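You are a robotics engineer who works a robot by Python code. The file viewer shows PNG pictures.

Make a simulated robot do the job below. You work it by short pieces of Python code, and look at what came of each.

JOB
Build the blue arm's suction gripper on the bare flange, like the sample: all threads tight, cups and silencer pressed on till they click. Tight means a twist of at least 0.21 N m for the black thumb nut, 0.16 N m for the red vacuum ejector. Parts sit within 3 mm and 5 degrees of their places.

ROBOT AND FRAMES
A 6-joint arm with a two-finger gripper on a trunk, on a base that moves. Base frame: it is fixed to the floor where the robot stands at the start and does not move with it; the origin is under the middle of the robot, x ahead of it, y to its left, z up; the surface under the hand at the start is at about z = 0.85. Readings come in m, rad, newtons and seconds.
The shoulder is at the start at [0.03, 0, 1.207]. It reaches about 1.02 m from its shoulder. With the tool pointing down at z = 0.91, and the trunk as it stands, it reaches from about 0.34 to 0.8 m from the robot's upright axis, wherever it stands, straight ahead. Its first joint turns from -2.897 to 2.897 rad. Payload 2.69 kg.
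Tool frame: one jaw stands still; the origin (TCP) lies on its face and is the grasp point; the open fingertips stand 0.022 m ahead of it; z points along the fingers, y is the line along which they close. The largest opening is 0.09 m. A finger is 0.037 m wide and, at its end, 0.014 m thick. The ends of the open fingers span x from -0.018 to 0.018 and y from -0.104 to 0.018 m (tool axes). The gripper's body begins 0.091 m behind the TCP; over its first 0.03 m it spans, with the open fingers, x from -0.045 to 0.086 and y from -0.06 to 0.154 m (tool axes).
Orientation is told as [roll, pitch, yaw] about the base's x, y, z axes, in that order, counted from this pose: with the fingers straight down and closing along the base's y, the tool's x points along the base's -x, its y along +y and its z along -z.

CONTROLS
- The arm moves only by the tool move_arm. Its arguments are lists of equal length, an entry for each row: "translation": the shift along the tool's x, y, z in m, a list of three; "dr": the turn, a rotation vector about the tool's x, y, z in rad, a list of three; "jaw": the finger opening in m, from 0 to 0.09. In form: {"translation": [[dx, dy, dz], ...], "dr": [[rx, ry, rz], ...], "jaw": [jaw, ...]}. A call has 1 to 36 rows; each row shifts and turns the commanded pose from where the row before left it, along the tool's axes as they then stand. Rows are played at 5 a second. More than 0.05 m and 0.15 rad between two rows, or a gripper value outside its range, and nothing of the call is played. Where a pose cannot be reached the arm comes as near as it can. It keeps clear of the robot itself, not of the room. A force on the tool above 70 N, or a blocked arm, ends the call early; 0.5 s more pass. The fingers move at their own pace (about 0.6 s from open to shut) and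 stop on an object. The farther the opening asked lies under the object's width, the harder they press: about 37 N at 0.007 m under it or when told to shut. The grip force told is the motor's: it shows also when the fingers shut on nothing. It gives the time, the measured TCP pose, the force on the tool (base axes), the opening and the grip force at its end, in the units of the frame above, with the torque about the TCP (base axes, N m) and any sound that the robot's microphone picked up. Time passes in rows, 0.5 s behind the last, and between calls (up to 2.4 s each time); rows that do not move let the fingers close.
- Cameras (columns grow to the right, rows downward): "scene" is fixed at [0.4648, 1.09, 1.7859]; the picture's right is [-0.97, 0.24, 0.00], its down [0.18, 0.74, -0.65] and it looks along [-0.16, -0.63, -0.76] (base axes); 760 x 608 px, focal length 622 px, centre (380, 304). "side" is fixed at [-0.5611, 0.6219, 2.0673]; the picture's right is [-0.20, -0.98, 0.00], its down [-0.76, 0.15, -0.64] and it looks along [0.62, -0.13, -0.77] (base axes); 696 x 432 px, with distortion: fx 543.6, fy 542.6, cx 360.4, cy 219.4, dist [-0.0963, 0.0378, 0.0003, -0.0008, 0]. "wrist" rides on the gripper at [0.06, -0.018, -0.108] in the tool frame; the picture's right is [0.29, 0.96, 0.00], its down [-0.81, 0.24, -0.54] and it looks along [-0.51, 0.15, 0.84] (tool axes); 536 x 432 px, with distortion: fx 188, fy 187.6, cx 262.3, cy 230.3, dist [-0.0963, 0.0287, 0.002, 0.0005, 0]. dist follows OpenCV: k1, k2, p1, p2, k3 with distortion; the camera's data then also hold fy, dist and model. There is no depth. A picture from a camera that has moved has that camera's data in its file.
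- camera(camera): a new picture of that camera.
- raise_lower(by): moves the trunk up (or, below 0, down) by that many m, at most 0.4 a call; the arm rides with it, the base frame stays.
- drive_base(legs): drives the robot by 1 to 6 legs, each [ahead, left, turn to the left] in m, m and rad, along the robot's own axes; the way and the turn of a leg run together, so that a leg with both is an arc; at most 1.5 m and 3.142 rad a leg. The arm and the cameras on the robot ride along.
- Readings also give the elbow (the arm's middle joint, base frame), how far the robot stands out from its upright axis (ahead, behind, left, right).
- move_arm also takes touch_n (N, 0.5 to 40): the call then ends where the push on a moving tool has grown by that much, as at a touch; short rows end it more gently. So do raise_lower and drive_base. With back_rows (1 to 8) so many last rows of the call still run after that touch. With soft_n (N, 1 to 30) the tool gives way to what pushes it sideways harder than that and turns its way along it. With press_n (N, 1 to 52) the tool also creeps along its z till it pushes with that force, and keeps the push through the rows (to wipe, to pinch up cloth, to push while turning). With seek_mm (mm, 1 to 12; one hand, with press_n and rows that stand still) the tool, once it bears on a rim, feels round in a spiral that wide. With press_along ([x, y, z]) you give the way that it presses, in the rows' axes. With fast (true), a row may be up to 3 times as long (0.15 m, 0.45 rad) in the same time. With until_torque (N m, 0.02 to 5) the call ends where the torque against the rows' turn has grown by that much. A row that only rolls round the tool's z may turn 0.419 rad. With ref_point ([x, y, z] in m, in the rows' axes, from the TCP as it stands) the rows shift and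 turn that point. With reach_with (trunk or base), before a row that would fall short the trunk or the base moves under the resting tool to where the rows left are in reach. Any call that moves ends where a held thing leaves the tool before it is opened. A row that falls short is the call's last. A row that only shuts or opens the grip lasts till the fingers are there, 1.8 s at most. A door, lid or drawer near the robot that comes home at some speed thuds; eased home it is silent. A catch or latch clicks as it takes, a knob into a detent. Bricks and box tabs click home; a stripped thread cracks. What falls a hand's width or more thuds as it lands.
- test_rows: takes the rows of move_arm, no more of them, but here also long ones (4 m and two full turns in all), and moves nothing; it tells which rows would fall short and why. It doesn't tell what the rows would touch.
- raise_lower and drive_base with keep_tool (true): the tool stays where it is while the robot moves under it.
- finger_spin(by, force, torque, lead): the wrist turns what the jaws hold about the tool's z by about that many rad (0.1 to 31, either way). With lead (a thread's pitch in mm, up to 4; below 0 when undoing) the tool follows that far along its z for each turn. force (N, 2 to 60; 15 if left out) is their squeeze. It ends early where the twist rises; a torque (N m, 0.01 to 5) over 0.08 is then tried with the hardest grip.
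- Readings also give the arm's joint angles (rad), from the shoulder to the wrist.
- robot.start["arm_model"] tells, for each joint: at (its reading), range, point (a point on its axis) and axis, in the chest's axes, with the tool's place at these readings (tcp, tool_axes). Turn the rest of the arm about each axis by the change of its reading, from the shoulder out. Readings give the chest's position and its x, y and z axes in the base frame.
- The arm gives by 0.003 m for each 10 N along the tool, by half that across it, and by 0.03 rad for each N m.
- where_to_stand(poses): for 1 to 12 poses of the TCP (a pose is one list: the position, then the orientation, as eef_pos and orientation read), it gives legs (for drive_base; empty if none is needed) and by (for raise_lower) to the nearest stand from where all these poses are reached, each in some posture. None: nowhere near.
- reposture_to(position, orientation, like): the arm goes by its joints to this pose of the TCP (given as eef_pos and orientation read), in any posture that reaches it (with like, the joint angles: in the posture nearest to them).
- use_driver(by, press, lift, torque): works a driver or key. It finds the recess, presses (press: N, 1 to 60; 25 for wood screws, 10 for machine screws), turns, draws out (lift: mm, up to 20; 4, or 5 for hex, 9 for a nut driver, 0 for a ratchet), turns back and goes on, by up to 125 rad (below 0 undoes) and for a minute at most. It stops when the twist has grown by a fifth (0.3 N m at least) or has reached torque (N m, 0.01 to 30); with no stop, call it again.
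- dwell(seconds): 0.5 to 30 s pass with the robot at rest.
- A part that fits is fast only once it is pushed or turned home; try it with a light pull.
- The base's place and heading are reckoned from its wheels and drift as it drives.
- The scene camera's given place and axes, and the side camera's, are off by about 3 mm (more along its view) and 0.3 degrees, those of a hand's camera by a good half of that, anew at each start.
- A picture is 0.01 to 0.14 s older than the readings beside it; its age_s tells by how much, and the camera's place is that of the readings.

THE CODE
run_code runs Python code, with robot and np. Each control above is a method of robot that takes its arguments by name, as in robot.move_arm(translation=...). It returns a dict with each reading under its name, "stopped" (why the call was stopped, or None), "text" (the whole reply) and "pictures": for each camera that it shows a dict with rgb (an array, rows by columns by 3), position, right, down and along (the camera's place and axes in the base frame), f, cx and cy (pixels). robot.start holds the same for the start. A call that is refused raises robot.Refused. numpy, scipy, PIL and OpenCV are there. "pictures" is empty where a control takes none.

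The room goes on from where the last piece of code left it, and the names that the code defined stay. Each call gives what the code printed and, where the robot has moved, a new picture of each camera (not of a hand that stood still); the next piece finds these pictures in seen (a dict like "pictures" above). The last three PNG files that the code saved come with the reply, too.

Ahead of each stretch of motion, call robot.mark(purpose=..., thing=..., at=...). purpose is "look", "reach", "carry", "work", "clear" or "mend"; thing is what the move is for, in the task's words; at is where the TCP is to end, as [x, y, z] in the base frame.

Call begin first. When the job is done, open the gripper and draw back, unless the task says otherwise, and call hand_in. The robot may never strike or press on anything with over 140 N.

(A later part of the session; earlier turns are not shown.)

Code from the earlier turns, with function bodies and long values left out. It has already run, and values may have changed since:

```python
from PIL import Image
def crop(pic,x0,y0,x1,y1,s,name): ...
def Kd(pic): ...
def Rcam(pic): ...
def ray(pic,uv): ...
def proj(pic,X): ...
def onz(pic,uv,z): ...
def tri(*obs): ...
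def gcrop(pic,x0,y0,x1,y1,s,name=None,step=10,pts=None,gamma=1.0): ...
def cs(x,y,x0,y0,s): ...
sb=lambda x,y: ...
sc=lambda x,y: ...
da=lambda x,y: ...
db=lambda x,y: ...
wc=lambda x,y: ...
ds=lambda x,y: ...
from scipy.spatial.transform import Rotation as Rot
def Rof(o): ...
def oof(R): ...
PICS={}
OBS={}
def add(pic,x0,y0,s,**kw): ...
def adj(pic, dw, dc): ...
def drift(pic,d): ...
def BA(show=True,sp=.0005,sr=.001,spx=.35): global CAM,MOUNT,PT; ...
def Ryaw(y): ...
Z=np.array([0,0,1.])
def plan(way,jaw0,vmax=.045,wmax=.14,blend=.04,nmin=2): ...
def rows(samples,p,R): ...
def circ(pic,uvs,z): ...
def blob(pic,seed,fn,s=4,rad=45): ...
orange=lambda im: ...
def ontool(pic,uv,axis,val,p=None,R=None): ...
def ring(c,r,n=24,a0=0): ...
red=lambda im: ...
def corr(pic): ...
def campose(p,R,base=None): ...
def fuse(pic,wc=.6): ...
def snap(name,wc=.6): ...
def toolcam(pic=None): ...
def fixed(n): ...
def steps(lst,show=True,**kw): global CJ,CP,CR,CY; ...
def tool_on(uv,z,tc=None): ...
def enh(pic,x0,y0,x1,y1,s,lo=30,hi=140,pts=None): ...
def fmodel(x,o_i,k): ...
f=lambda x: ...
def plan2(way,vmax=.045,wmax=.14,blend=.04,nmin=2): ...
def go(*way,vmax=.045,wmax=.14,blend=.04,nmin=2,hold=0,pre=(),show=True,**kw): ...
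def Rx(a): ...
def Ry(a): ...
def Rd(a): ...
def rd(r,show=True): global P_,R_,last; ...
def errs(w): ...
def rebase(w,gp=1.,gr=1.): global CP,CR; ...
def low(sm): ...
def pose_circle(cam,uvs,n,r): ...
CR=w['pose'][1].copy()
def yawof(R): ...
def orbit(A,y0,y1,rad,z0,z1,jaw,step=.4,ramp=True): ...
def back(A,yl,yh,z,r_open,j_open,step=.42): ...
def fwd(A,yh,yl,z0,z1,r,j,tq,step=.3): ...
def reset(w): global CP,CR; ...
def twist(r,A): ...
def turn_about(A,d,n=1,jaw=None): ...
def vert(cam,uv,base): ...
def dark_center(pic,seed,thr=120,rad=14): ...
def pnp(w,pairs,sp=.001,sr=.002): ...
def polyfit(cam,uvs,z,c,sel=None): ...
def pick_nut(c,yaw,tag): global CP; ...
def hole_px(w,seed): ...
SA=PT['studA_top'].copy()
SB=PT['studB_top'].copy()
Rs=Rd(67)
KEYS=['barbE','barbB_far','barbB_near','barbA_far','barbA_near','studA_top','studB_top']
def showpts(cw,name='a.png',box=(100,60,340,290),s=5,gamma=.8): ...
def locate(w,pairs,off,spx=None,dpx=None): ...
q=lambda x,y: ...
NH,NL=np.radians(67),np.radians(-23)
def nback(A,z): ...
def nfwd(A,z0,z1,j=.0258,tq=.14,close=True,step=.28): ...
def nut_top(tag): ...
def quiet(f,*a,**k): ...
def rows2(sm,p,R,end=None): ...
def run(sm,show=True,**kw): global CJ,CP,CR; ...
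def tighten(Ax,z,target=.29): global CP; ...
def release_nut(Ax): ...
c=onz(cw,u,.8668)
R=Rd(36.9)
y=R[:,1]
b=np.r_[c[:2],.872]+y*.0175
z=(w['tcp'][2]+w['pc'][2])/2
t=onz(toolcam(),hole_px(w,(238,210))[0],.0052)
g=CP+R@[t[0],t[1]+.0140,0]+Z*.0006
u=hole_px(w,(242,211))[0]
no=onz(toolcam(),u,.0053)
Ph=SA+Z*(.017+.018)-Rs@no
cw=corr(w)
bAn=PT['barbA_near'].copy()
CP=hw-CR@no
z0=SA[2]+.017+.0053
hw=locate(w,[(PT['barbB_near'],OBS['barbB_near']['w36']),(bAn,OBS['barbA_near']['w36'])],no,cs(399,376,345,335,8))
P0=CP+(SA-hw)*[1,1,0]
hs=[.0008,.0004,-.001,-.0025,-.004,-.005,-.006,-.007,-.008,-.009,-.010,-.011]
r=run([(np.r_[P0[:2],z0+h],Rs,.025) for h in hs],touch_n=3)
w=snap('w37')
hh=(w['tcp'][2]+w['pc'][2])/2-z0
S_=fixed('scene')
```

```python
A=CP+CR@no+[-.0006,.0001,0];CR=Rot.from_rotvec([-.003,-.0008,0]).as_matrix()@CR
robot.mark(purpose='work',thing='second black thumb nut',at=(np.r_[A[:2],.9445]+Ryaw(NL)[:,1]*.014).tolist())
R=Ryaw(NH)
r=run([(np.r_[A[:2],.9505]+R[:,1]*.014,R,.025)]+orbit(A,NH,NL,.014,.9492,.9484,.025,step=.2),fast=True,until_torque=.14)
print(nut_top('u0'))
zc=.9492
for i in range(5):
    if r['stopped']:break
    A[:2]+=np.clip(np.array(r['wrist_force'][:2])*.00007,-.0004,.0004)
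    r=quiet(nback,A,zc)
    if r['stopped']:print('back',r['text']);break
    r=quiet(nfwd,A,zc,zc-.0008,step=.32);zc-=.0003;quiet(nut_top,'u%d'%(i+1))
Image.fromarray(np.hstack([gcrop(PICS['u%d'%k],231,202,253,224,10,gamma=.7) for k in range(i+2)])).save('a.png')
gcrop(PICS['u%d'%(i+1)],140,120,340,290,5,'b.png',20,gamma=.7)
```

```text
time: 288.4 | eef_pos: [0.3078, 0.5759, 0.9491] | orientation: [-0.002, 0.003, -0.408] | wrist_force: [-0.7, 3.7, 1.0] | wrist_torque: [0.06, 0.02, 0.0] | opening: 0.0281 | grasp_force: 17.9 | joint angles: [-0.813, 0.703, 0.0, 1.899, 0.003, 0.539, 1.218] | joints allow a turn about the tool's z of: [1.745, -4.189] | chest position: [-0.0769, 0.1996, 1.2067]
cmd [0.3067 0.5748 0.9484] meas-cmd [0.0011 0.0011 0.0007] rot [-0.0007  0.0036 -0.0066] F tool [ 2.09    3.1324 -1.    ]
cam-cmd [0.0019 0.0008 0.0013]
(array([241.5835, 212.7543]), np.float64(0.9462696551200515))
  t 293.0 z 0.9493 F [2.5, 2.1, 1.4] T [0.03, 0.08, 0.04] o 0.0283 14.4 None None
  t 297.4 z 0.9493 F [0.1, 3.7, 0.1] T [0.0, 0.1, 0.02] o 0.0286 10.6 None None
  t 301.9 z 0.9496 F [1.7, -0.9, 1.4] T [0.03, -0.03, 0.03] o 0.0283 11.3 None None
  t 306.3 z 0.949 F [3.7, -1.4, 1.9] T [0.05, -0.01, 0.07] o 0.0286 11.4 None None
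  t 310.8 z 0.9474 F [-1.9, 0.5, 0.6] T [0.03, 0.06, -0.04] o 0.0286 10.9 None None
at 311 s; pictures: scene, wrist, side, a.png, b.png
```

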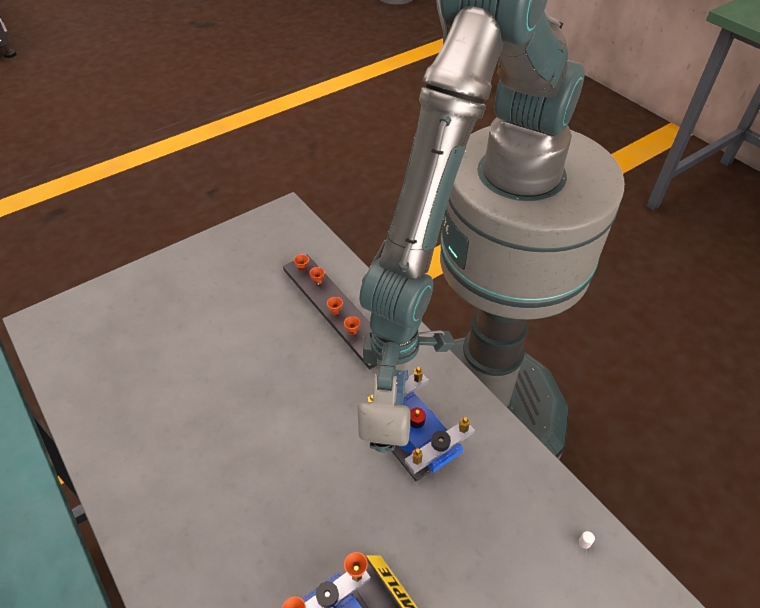

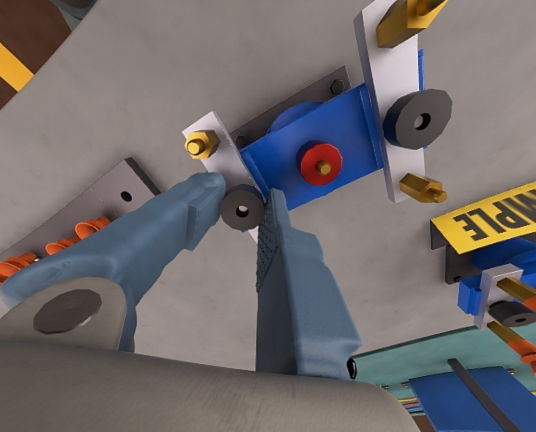

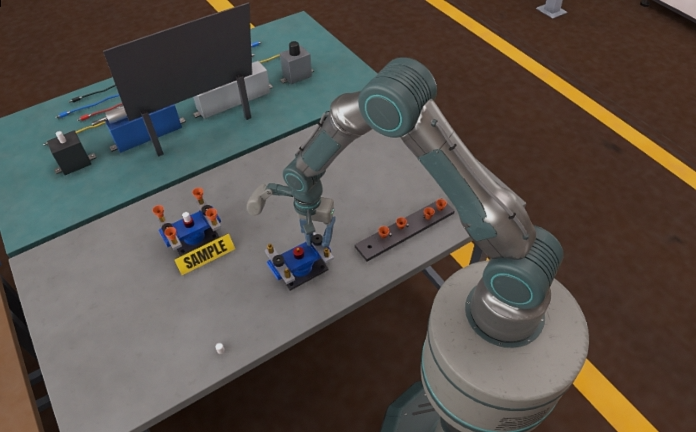

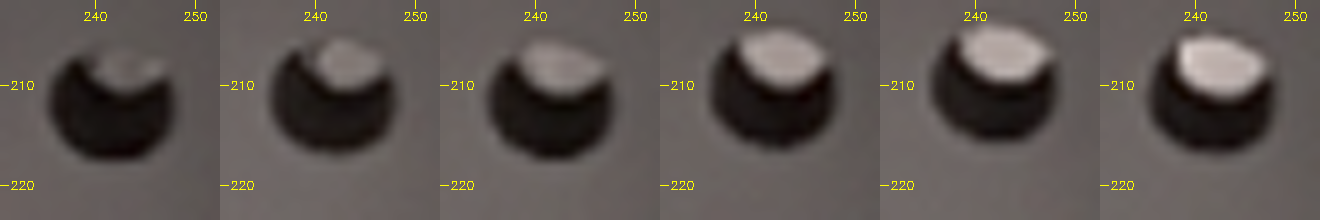

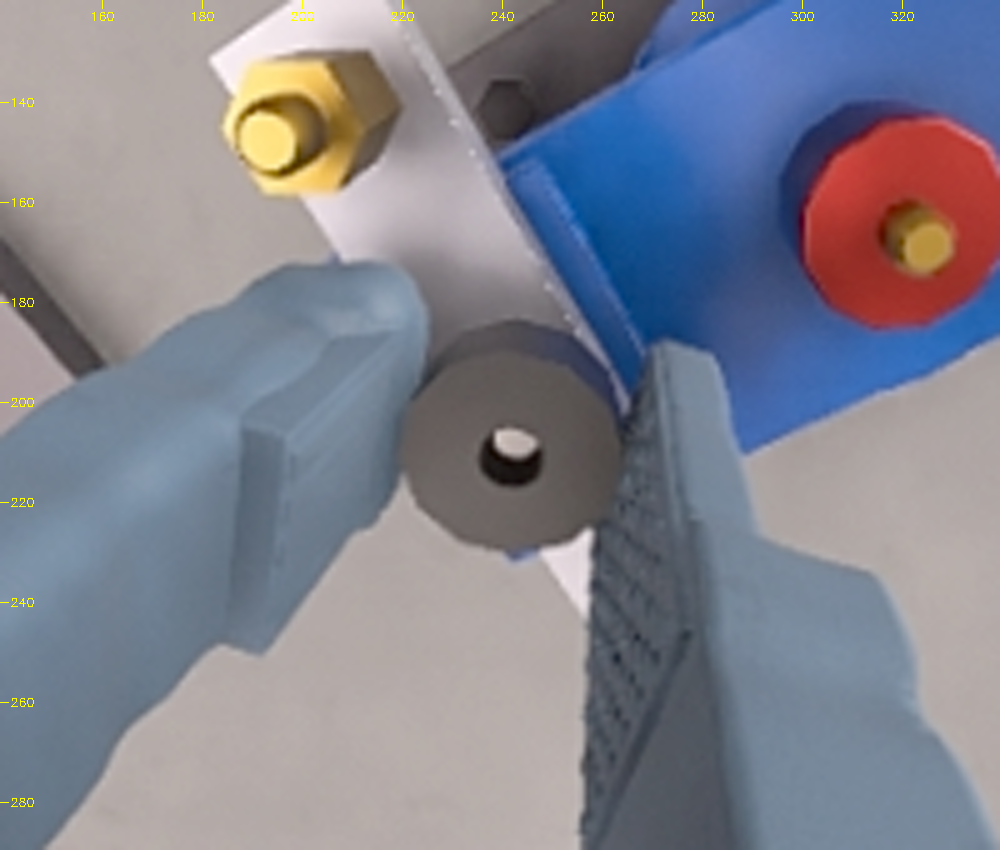

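```python
add('u5',140,120,5,barbA_near=(269,139),barbE=(924,247))
robot.mark(purpose='work',thing='second black thumb nut',at=(np.r_[A[:2],.9445]+Ryaw(NL)[:,1]*.014).tolist())
for i in range(22):
    A[:2]+=np.clip(np.array(r['wrist_force'][:2])*.00007,-.0004,.0004)
    r=quiet(nback,A,zc)
    if r['stopped']:print('back',r['text']);break
    r=quiet(nfwd,A,zc,max(zc-.0005,.9446),step=.32);zc=max(zc-.0003,.9449)
    if r['stopped'] or np.linalg.norm(r['wrist_force'])>9:break
w=snap('w38');print(errs(w)*1000);print(r['orientation'])
gcrop(w,140,120,340,290,5,'a.png',20,gamma=.7)
```

```text
t 315.3 z 0.9483 F [-2.0, 0.4, -0.1] T [-0.02, 0.11, -0.04] o 0.0284 11.0 None None
  t 319.8 z 0.9475 F [0.0, -1.8, 1.1] T [0.03, 0.05, 0.04] o 0.028 10.9 None None
  t 324.1 z 0.9479 F [-1.9, -0.4, 1.1] T [-0.02, -0.03, -0.01] o 0.0284 10.7 None None
  t 328.6 z 0.9472 F [-1.0, -0.8, 0.1] T [0.0, -0.08, 0.02] o 0.0285 11.1 None None
  t 333.4 z 0.9467 F [0.4, 0.2, 0.0] T [0.02, -0.12, -0.02] o 0.0284 14.2 None None
  t 337.5 z 0.9464 F [1.9, 1.0, -0.3] T [0.07, -0.04, 0.03] o 0.0284 11.4 None None
  t 341.9 z 0.9474 F [2.3, -1.3, 1.1] T [0.0, -0.02, 0.04] o 0.0284 10.9 None None
  t 346.3 z 0.9467 F [-1.2, 2.0, -0.2] T [0.09, -0.03, 0.0] o 0.0286 14.4 None None
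  t 350.7 z 0.9453 F [-2.1, 1.1, 0.3] T [0.06, -0.02, 0.02] o 0.0283 11.5 None None
  t 354.8 z 0.9458 F [2.6, -1.8, 0.9] T [-0.03, 0.04, 0.11] o 0.0283 10.9 None None
  t 358.5 z 0.9447 F [0.9, 2.7, 0.2] T [0.12, 0.05, -0.04] o 0.0285 14.1 stopped in row 5: the torque grew by the amount asked; the commanded pose is now the measured one None
cam-cmd [ 0.02   -0.0383 -0.0014]
[[ -17.3819   -3.3134    0.0706    5.6528    3.7888 1328.3915]
 [ -16.3989   -3.8701   -1.4668    5.1202    6.0166 1328.08  ]]
[0.006, 0.002, 0.927]
at 358 s; pictures: scene, wrist, side, a.png
```

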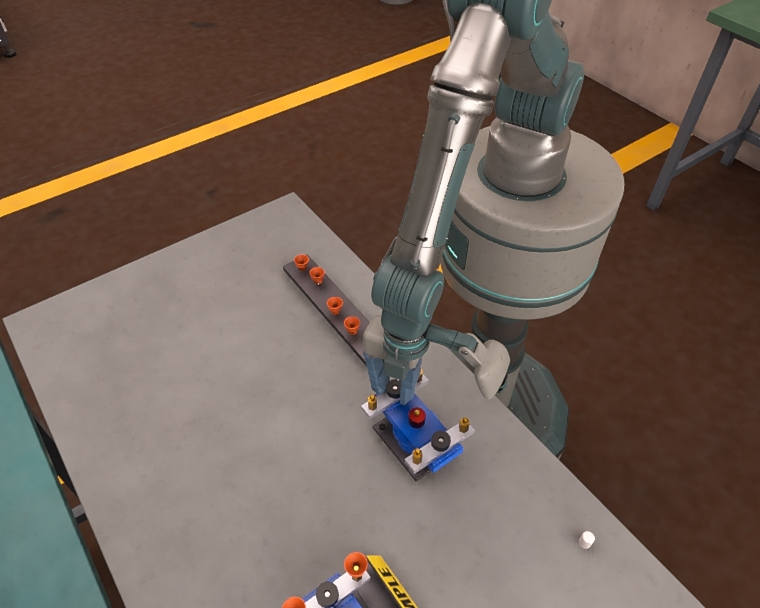

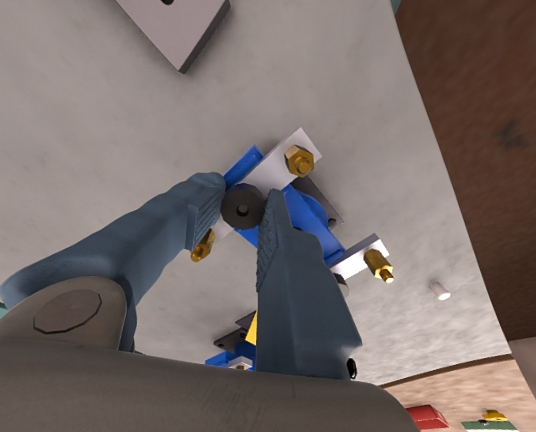

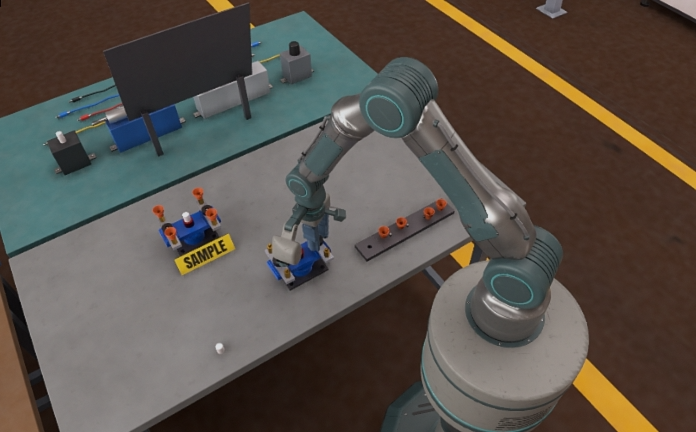

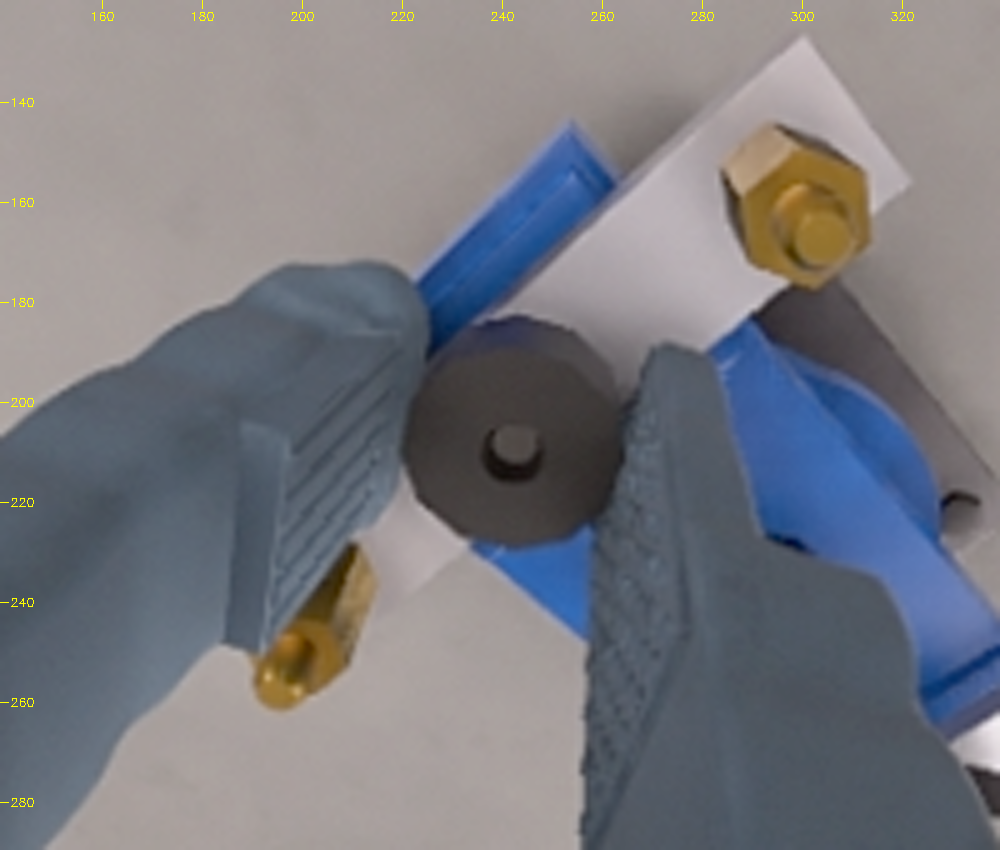

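```python
w=PICS['w38'];reset(w)
add('w38',140,120,5,barbA_near=(823,238),barbA_far=(279,689))
Ax=onz(corr(w),cs(513,452,140,120,5),.9385);print(Ax-SA)
robot.mark(purpose='work',thing='second black thumb nut',at=CP.tolist())
r=run([(CP+[.0001,.0003,0],CR,.0225)]);tw=twist(r,Ax);print('twist',tw)
for i in range(25):
    r=run(turn_about(Ax,-.022 if tw<.15 else -.012),until_torque=.42,show=False)
    tw=twist(r,Ax);print(i,'twist',round(tw,3),r['wrist_torque'],r['wrist_force'],r['opening'],r['grasp_force'],r['orientation'],r['stopped'],r.get('heard'))
    if tw>.29 or r['stopped'] or (i>=3 and tw<.08):break
w=snap('w39');Image.fromarray(np.hstack([gcrop(PICS[k],212,178,272,240,10,gamma=.6) for k in('w33','w39')])).save('a.png')
```

```text
reset [0.2901 0.5718 0.944 ] [0.006  0.0031 0.9268]
[-0.0018  0.0001  0.0028]
time: 359.0 | eef_pos: [0.2897, 0.5719, 0.9447] | orientation: [0.007, 0.001, 0.926] | wrist_force: [2.2, 2.3, 0.3] | wrist_torque: [0.11, -0.09, 0.06] | opening: 0.0278 | grasp_force: 28.3 | joint angles: [-0.829, 0.689, 0.0, 1.946, 0.014, 0.504, -0.11] | joints allow a turn about the tool's z of: [2.967, -2.793] | chest position: [-0.0775, 0.1985, 1.2058]
cmd [0.2902 0.5721 0.944 ] meas-cmd [-0.0005 -0.0002  0.0007] rot [ 0.0022 -0.0005 -0.0009] F tool [-3.1592 -0.3767 -0.312 ]
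twist 0.01419944477352806
cmd [0.2904 0.5723 0.944 ] meas-cmd [-0.0006 -0.0002  0.0007] rot [-0.0032 -0.0026  0.0002] F tool [-0.8849 -0.9665  0.9914]
0 twist 0.176 [0.04, -0.08, 0.19] [1.3, 0.1, -1.0] 0.0278 27.9 [0.002, 0.004, 0.905] None None
cmd [0.2905 0.5725 0.944 ] meas-cmd [-0.0007 -0.0004  0.0007] rot [-0.004  -0.0019  0.0112] F tool [-0.6388  0.0051 -0.5019]
1 twist 0.211 [0.06, -0.06, 0.22] [0.4, 0.5, 0.5] 0.0278 28.8 [0.002, 0.005, 0.904] None None
cmd [0.2907 0.5726 0.944 ] meas-cmd [-0.0007 -0.0003  0.0006] rot [-0.0005 -0.0022  0.0062] F tool [-0.0681 -1.4954 -0.5092]
2 twist 0.208 [0.04, 0.06, 0.21] [1.2, -0.9, 0.5] 0.0278 27.9 [0.004, 0.002, 0.887] None None
cmd [0.2908 0.5728 0.944 ] meas-cmd [-0.0007 -0.0004  0.0006] rot [-0.0019 -0.0023  0.0062] F tool [-0.3223 -2.0847 -0.0134]
3 twist 0.213 [0.08, -0.02, 0.22] [1.8, -1.1, 0.0] 0.0278 28.2 [0.003, 0.003, 0.875] None None
cmd [0.2909 0.5729 0.944 ] meas-cmd [0.0008 0.001  0.0008] rot [-0.0049  0.0004  0.0102] F tool [-0.7739 -1.0444 -0.6085]
4 twist 0.266 [0.02, -0.03, 0.28] [1.3, -0.1, 0.6] 0.0278 28.6 [0.003, 0.007, 0.867] None None
cmd [0.291  0.5731 0.944 ] meas-cmd [0.0007 0.0009 0.0008] rot [-0.0034 -0.0008  0.0132] F tool [-1.375  -4.2599 -0.2291]
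5 twist 0.228 [0.05, -0.02, 0.26] [4.1, -1.8, 0.2] 0.0278 28.5 [0.003, 0.005, 0.858] None None
cmd [0.2912 0.5732 0.944 ] meas-cmd [0.0006 0.0009 0.0008] rot [-0.0029  0.0014  0.0112] F tool [-1.8381 -6.0352  0.2594]
6 twist 0.267 [0.03, 0.0, 0.31] [5.7, -2.7, -0.3] 0.0278 29.1 [0.005, 0.006, 0.844] None None
cmd [0.2913 0.5734 0.944 ] meas-cmd [0.0006 0.0008 0.0009] rot [-0.0049 -0.0007  0.0112] F tool [-0.6604 -3.3506  0.2786]
7 twist 0.271 [0.1, 0.02, 0.29] [2.9, -1.8, -0.3] 0.0278 28.2 [0.002, 0.006, 0.832] None None
cmd [0.2914 0.5735 0.944 ] meas-cmd [0.0006 0.0008 0.0009] rot [-0.0049 -0.0006  0.0122] F tool [-0.5857 -2.208   0.2856]
8 twist 0.266 [0.03, -0.04, 0.28] [2.0, -1.1, -0.3] 0.0278 28.4 [0.002, 0.006, 0.821] None None
cmd [0.2916 0.5737 0.944 ] meas-cmd [0.0005 0.0006 0.0009] rot [-0.0028  0.0003  0.0132] F tool [-1.8626 -4.0514 -0.1285]
9 twist 0.243 [0.02, -0.09, 0.28] [4.2, -1.5, 0.1] 0.0278 28.5 [0.004, 0.005, 0.81] None None
cmd [0.2917 0.5738 0.944 ] meas-cmd [-0.0001  0.0001  0.0023] rot [-0.0049 -0.0004  0.0082] F tool [-0.9202 -2.1909 -0.1151]
10 twist 0.283 [0.08, 0.02, 0.3] [2.2, -0.9, 0.1] 0.0278 28.4 [0.002, 0.006, 0.793] None None
cmd [0.2919 0.574  0.944 ] meas-cmd [-0.0002 -0.0001  0.0023] rot [ 0.0008 -0.0003  0.0082] F tool [-1.9918 -6.414   0.6581]
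11 twist 0.26 [0.01, -0.06, 0.3] [5.9, -3.2, -0.7] 0.0278 28.5 [0.006, 0.002, 0.781] None None
cmd [0.292  0.5741 0.944 ] meas-cmd [-0.0002 -0.0001  0.0023] rot [-0.0007 -0.0017  0.0122] F tool [-1.3523 -3.2204 -0.0219]
12 twist 0.315 [-0.03, 0.01, 0.34] [3.2, -1.4, 0.0] 0.0278 28.9 [0.004, 0.002, 0.773] None None
cam-cmd [ 0.0024 -0.0018  0.0023]
at 365 s; pictures: scene, wrist, side, a.png
```

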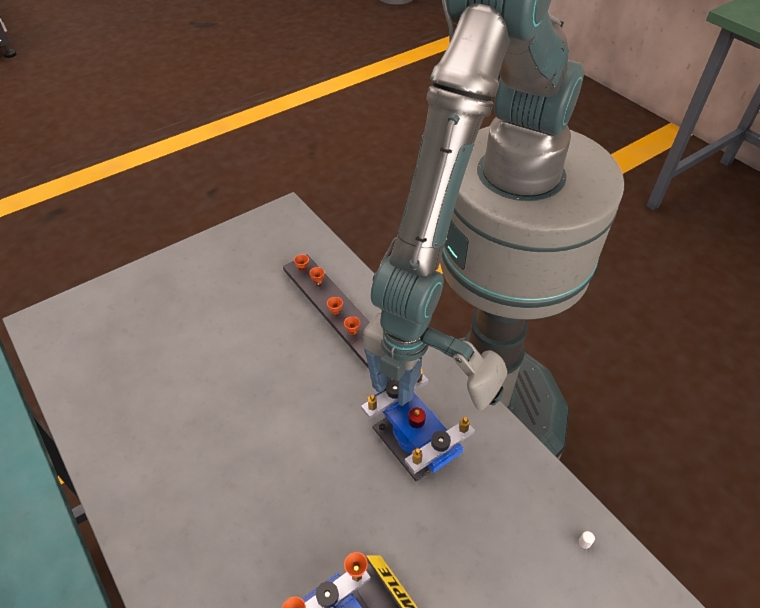

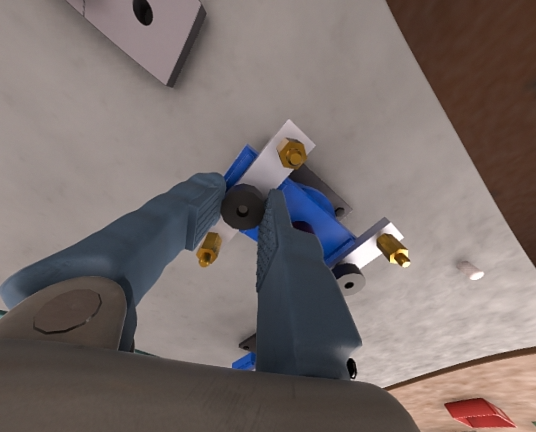

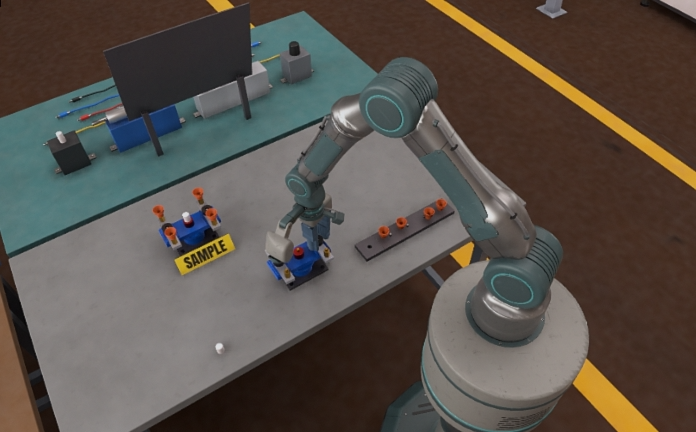

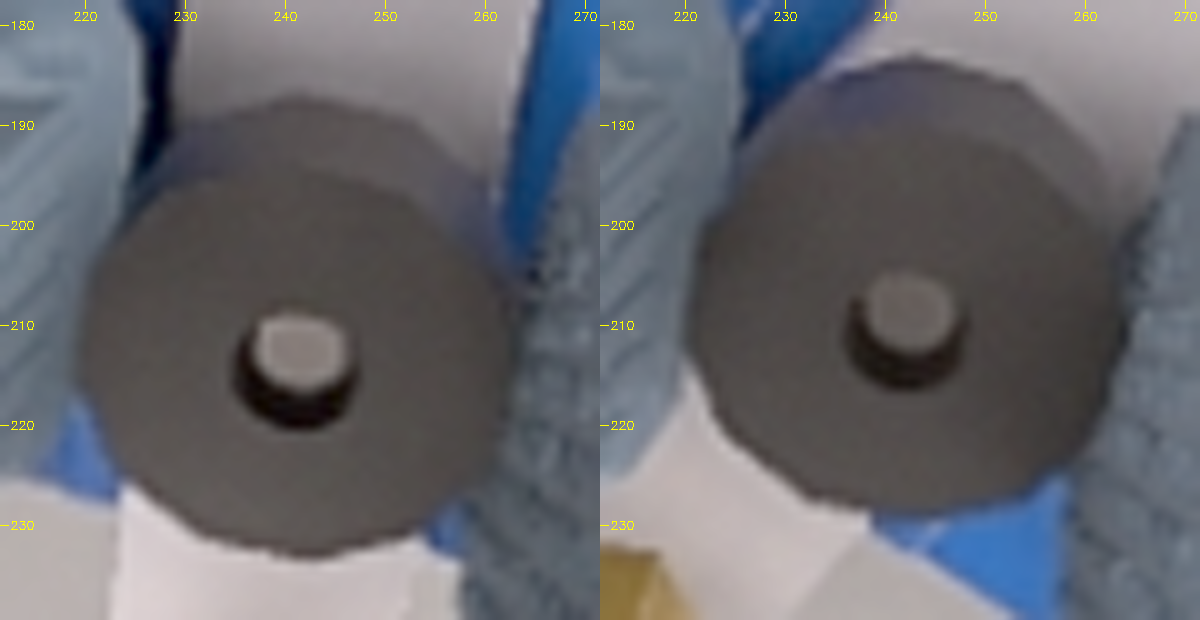

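```python
a=release_nut(Ax)
SL=PT['sil_top'].copy();Rn=Rd(112);Pn=np.r_[SL[:2],.918]+Rn[:,1]*.0135
robot.mark(purpose='reach',thing='silencer',at=Pn.tolist())
go((a+Z*.04,CR,.035),(a+Z*.075,CR,.035),(Pn+Z*.09,Rn,.030),(Pn,Rn,.030),blend=.05,vmax=.048)
w=snap('w40',.3);print(errs(w)*1000);rebase(w,.7,.4);cw=corr(w)
gcrop(cw,205,150,285,230,10,'a.png',pts=proj(cw,np.r_[ring(SL,.01),ring(np.r_[SL[:2],.85],.01)]),gamma=1.6)
S24=fixed('scene');D24=fixed('side')
gcrop(S24,350,355,490,490,7,'b.png',gamma=.7,pts=proj(S24,[np.r_[SB[:2],.9385],np.r_[SA[:2],.9385]]))
gcrop(PICS['w39'],180,130,500,300,3,'c.png',20,pts=proj(corr(PICS['w39']),[PT[k] for k in KEYS+['sil_top']]))
```

```text
cmd [0.2897 0.576  0.946 ] meas-cmd [-0.0001  0.0012  0.0023] rot [-0.002  -0.0002 -0.0028] F tool [-0.4255 -0.7049 -0.2051]
time: 370.3 | eef_pos: [0.0685, 0.836, 0.9178] | orientation: [-0.005, 0.003, 1.957] | wrist_force: [0.3, 0.1, 0.1] | wrist_torque: [-0.02, 0.02, 0.0] | opening: 0.0284 | grasp_force: 0.1 | joint angles: [-1.389, 0.977, 0.0, 1.396, -0.009, 0.768, -0.56] | joints allow a turn about the tool's z of: [3.491, -2.443] | chest position: [-0.0792, 0.1992, 1.205]
cmd [0.0674 0.8353 0.918 ] meas-cmd [ 0.0011  0.0007 -0.0002] rot [-0.0009 -0.0057  0.0023] F tool [ 0.0197 -0.3156 -0.1   ]
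cam-cmd [ 0.0018  0.0001 -0.0001]
[[ 1.0964  0.6564 -0.1826 -0.904  -5.7212  2.2679]
 [ 1.9582 -0.1982 -0.2923 -4.2389 -5.2182  2.5065]]
rebased [ 1.5273  0.2291 -0.2374 -2.5715 -5.4697  2.3872]
at 370 s; pictures: scene, wrist, side, a.png, b.png, c.png
```

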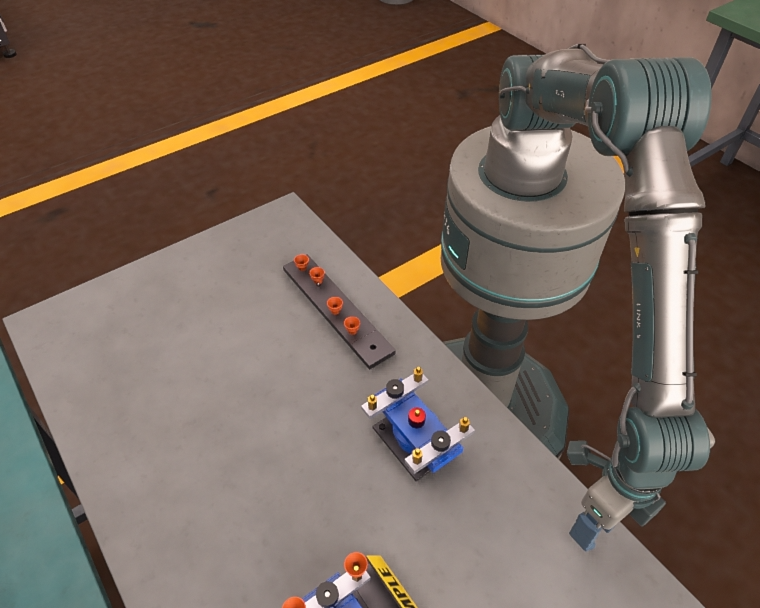

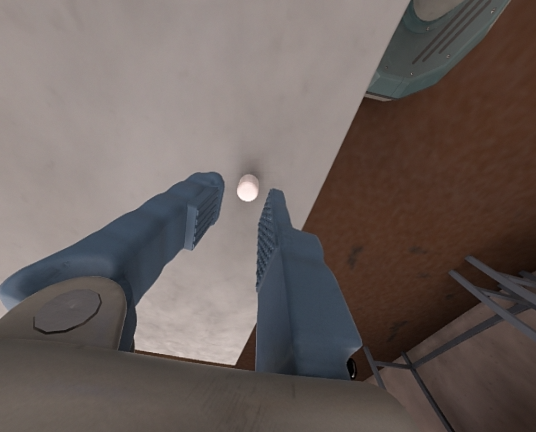

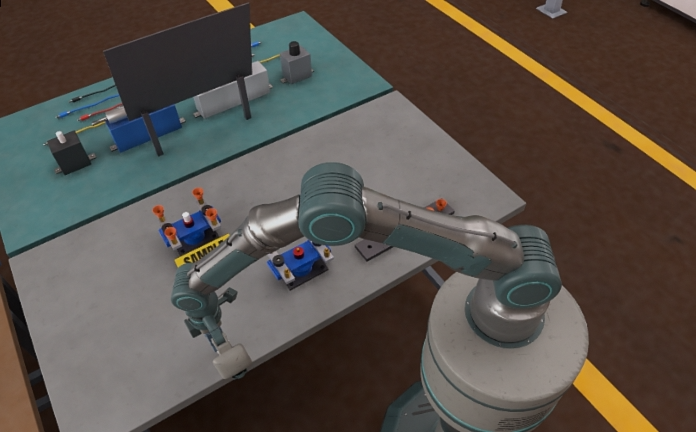

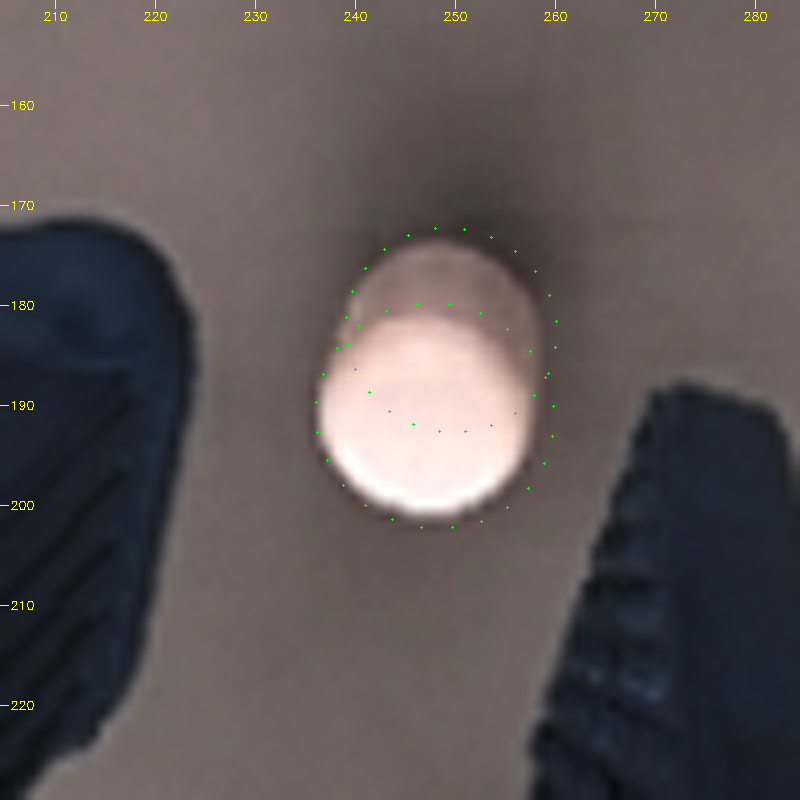

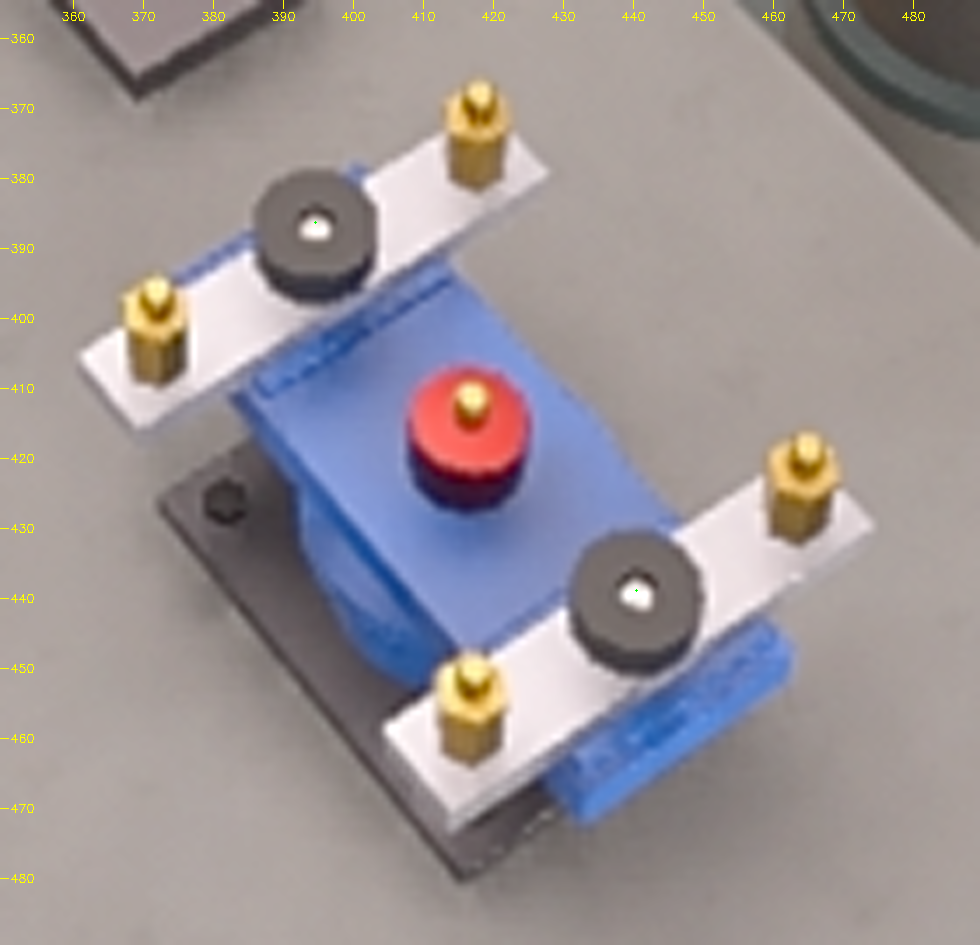

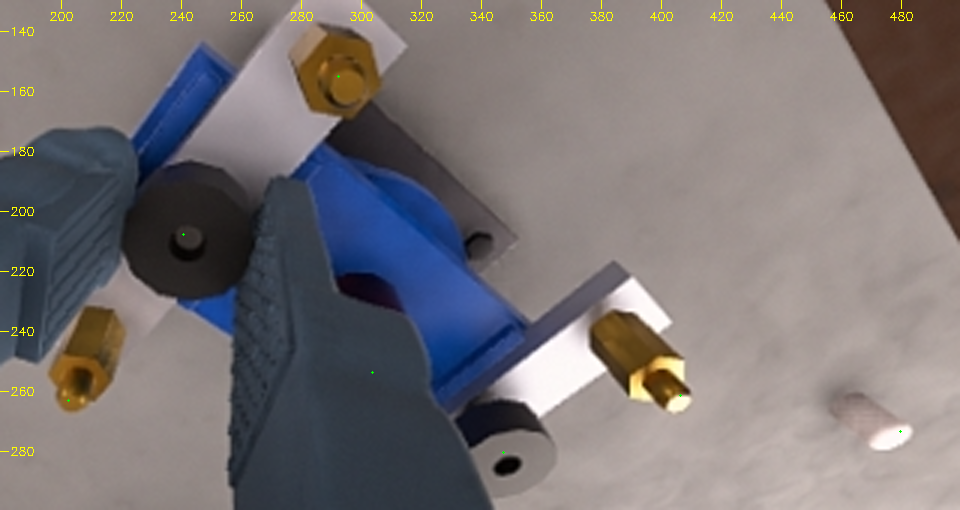

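```python
add('w39',180,130,3,barbA_near=(346,87),barbA_far=(70,401),barbB_near=(678,404),studA_top=(188,238));fuse(PICS['w39'],.1)
add('w38',140,120,5,studA_top=(517,442))
c=onz(cw,cs(425,416,205,150,10),.8738);print(c)
R=Rd(112);y=R[:,1];b=np.r_[c[:2],.8752]+y*.012
robot.mark(purpose='reach',thing='silencer',at=(b-y*.003).tolist())
go((b+Z*.025,R,.0284),(b,R,.0284),vmax=.018,blend=.01)
w=snap('s1');tc=toolcam()
gcrop(w,205,170,285,250,10,'a.png',gamma=1.3,pts=proj(tc,np.r_[ring([0,-.012,.0014],.009),ring([0,-.012,.0252],.009)]))
```

```text
[0.0809 0.8405 0.8738]
time: 371.7 | eef_pos: [0.0697, 0.8358, 0.8749] | orientation: [-0.005, 0.003, 1.957] | wrist_force: [0.4, 0.2, 0.7] | wrist_torque: [0.04, 0.01, 0.03] | opening: 0.0284 | grasp_force: 0.1 | joint angles: [-1.388, 1.052, 0.0, 1.375, -0.009, 0.714, -0.562] | joints allow a turn about the tool's z of: [3.491, -2.443] | chest position: [-0.0792, 0.1994, 1.205]
cmd [0.0697 0.836  0.8752] meas-cmd [-0.     -0.0002 -0.0003] rot [-0.0009 -0.0058  0.0022] F tool [-0.0356 -0.4458 -0.7   ]
cam-cmd [ 0.0004 -0.0014  0.0007]
at 372 s; pictures: scene, wrist, side, a.png
```

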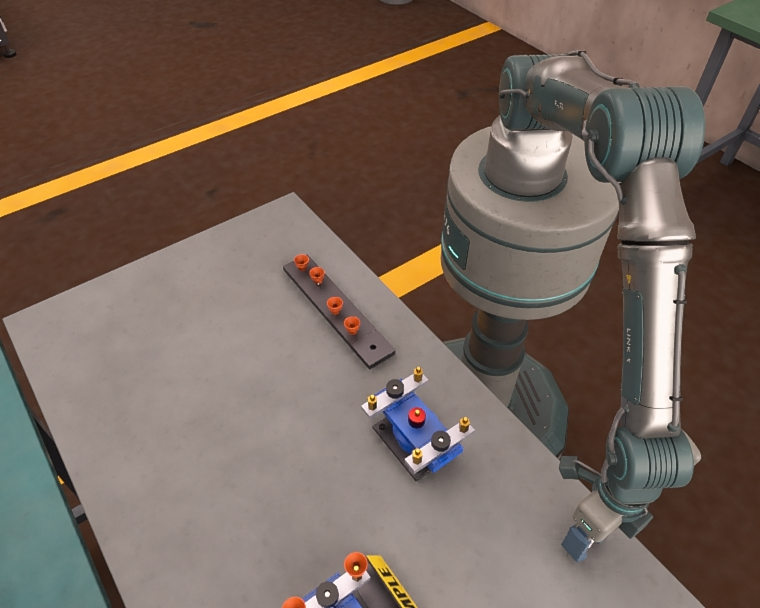

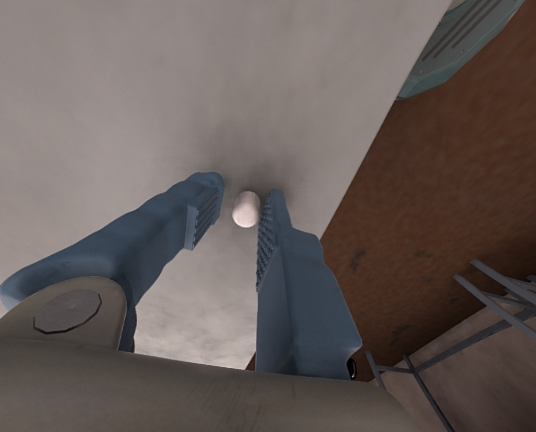

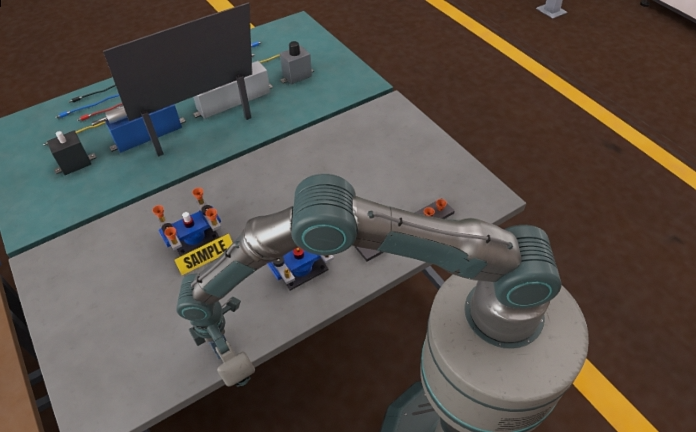

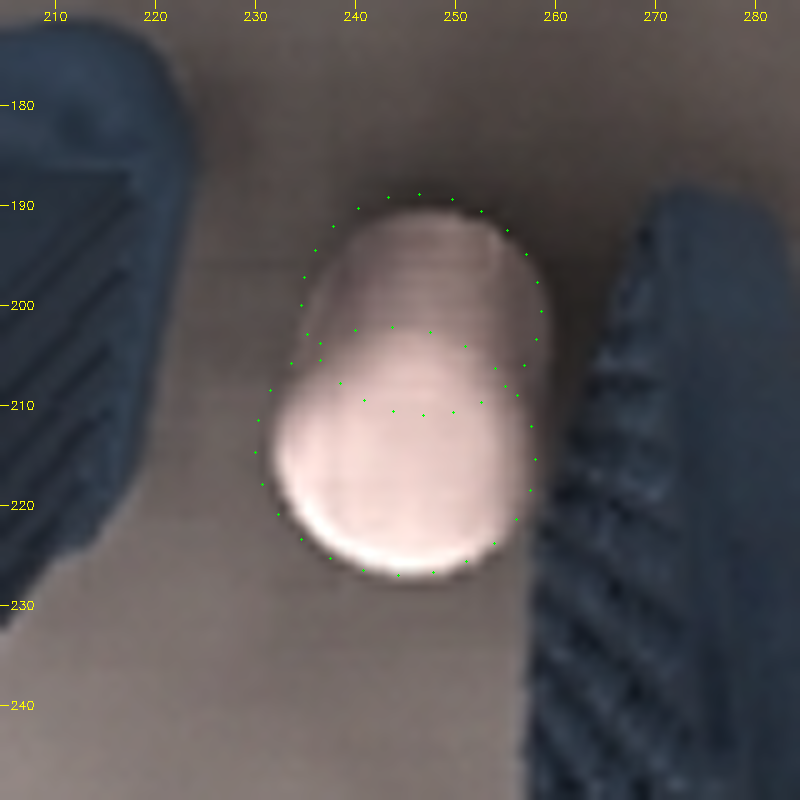

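```python
g=CP+R@[-.0003,-.0028,0]
r=run([(g,R,.023),(g,R,.012),(g,R,.012)])
w=snap('s2');gcrop(w,205,170,285,250,10,'c.png',gamma=1.3,pts=proj(tc,np.r_[ring([0,-.0083,.0014],.009),ring([0,-.0083,.0252],.009)]))
assert .0155<r['opening']<.019
quiet(BA,sp=.0006,sr=.0015)
for k in KEYS:print(k,PT[k])
so=np.array([0,-.0083,.0252]);BE=PT['barbE'].copy();Ph=BE+Z*.02-R@so
robot.mark(purpose='carry',thing='silencer',at=Ph.tolist())
go((np.r_[CP[:2],.97],R,.012),(np.r_[.5*Ph[:2]+.5*CP[:2],1.015],R,.012),(np.r_[Ph[:2],1.015],R,.012),(Ph,R,.012),blend=.04,vmax=.04,pre=[(g+Z*.004,R,.012)])
w=snap('w41',.2);print(errs(w)*1000);cw=corr(w)
showpts(cw,box=(140,60,360,290))
S_=fixed('scene');gcrop(S_,360,350,480,470,8,'b.png',gamma=1,pts=proj(S_,[BE+Z*.02,BE+Z*.044]))
```

```text
time: 372.9 | eef_pos: [0.0722, 0.8369, 0.8754] | orientation: [-0.003, 0.005, 1.95] | wrist_force: [0.2, 0.6, 0.1] | mean force: [0.17, 0.06, 0.1] | wrist_torque: [0.02, 0.02, 0.0] | opening: 0.0165 | grasp_force: 21.7 | joint angles: [-1.382, 1.056, 0.0, 1.367, -0.007, 0.719, -0.564] | joints allow a turn about the tool's z of: [3.491, -2.443] | chest position: [-0.0791, 0.1994, 1.205]
cmd [0.0722 0.8373 0.8752] meas-cmd [ 0.     -0.0004  0.0002] rot [-0.0035 -0.0047 -0.0048] F tool [-0.4814 -0.4102 -0.1   ]
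cam-cmd [ 0.0002 -0.0019  0.0003]
barbE [0.2805 0.6164 0.9407]
barbB_far [0.3006 0.6863 0.9523]
barbB_near [0.2149 0.6527 0.9523]
barbA_far [0.3441 0.5789 0.9513]
barbA_near [0.2584 0.5455 0.9507]
studA_top [0.3023 0.5624 0.9355]
studB_top [0.2584 0.6701 0.9353]
time: 376.1 | eef_pos: [0.2726, 0.6128, 0.9868] | orientation: [-0.002, 0.006, 1.954] | wrist_force: [0.4, 0.7, 0.7] | wrist_torque: [0.02, -0.01, 0.01] | opening: 0.0165 | grasp_force: 21.7 | joint angles: [-0.913, 0.637, 0.0, 1.885, -0.009, 0.616, -1.03] | joints allow a turn about the tool's z of: [4.014, -1.92] | chest position: [-0.0772, 0.199, 1.205]
cmd [0.2728 0.6133 0.9859] meas-cmd [-0.0002 -0.0005  0.0009] rot [-0.0048 -0.0041 -0.0008] F tool [-0.4992 -0.6331 -0.7   ]
cam-cmd [-0.0006 -0.002   0.0021]
[[-0.2069 -0.5467  0.8879 -4.8208 -4.1233 -0.7884]
 [-0.467  -2.0446  2.0206 -4.365  -4.0251 -1.9446]]
{'barbE': (562, 665), 'barbB_far': (247, 906), 'barbB_near': (713, 1017), 'barbA_far': (339, 191), 'barbA_near': (984, 417), 'studA_top': (666, 299), 'studB_top': (492, 912)}
at 376 s; pictures: scene, wrist, side, c.png, a.png, b.png
```

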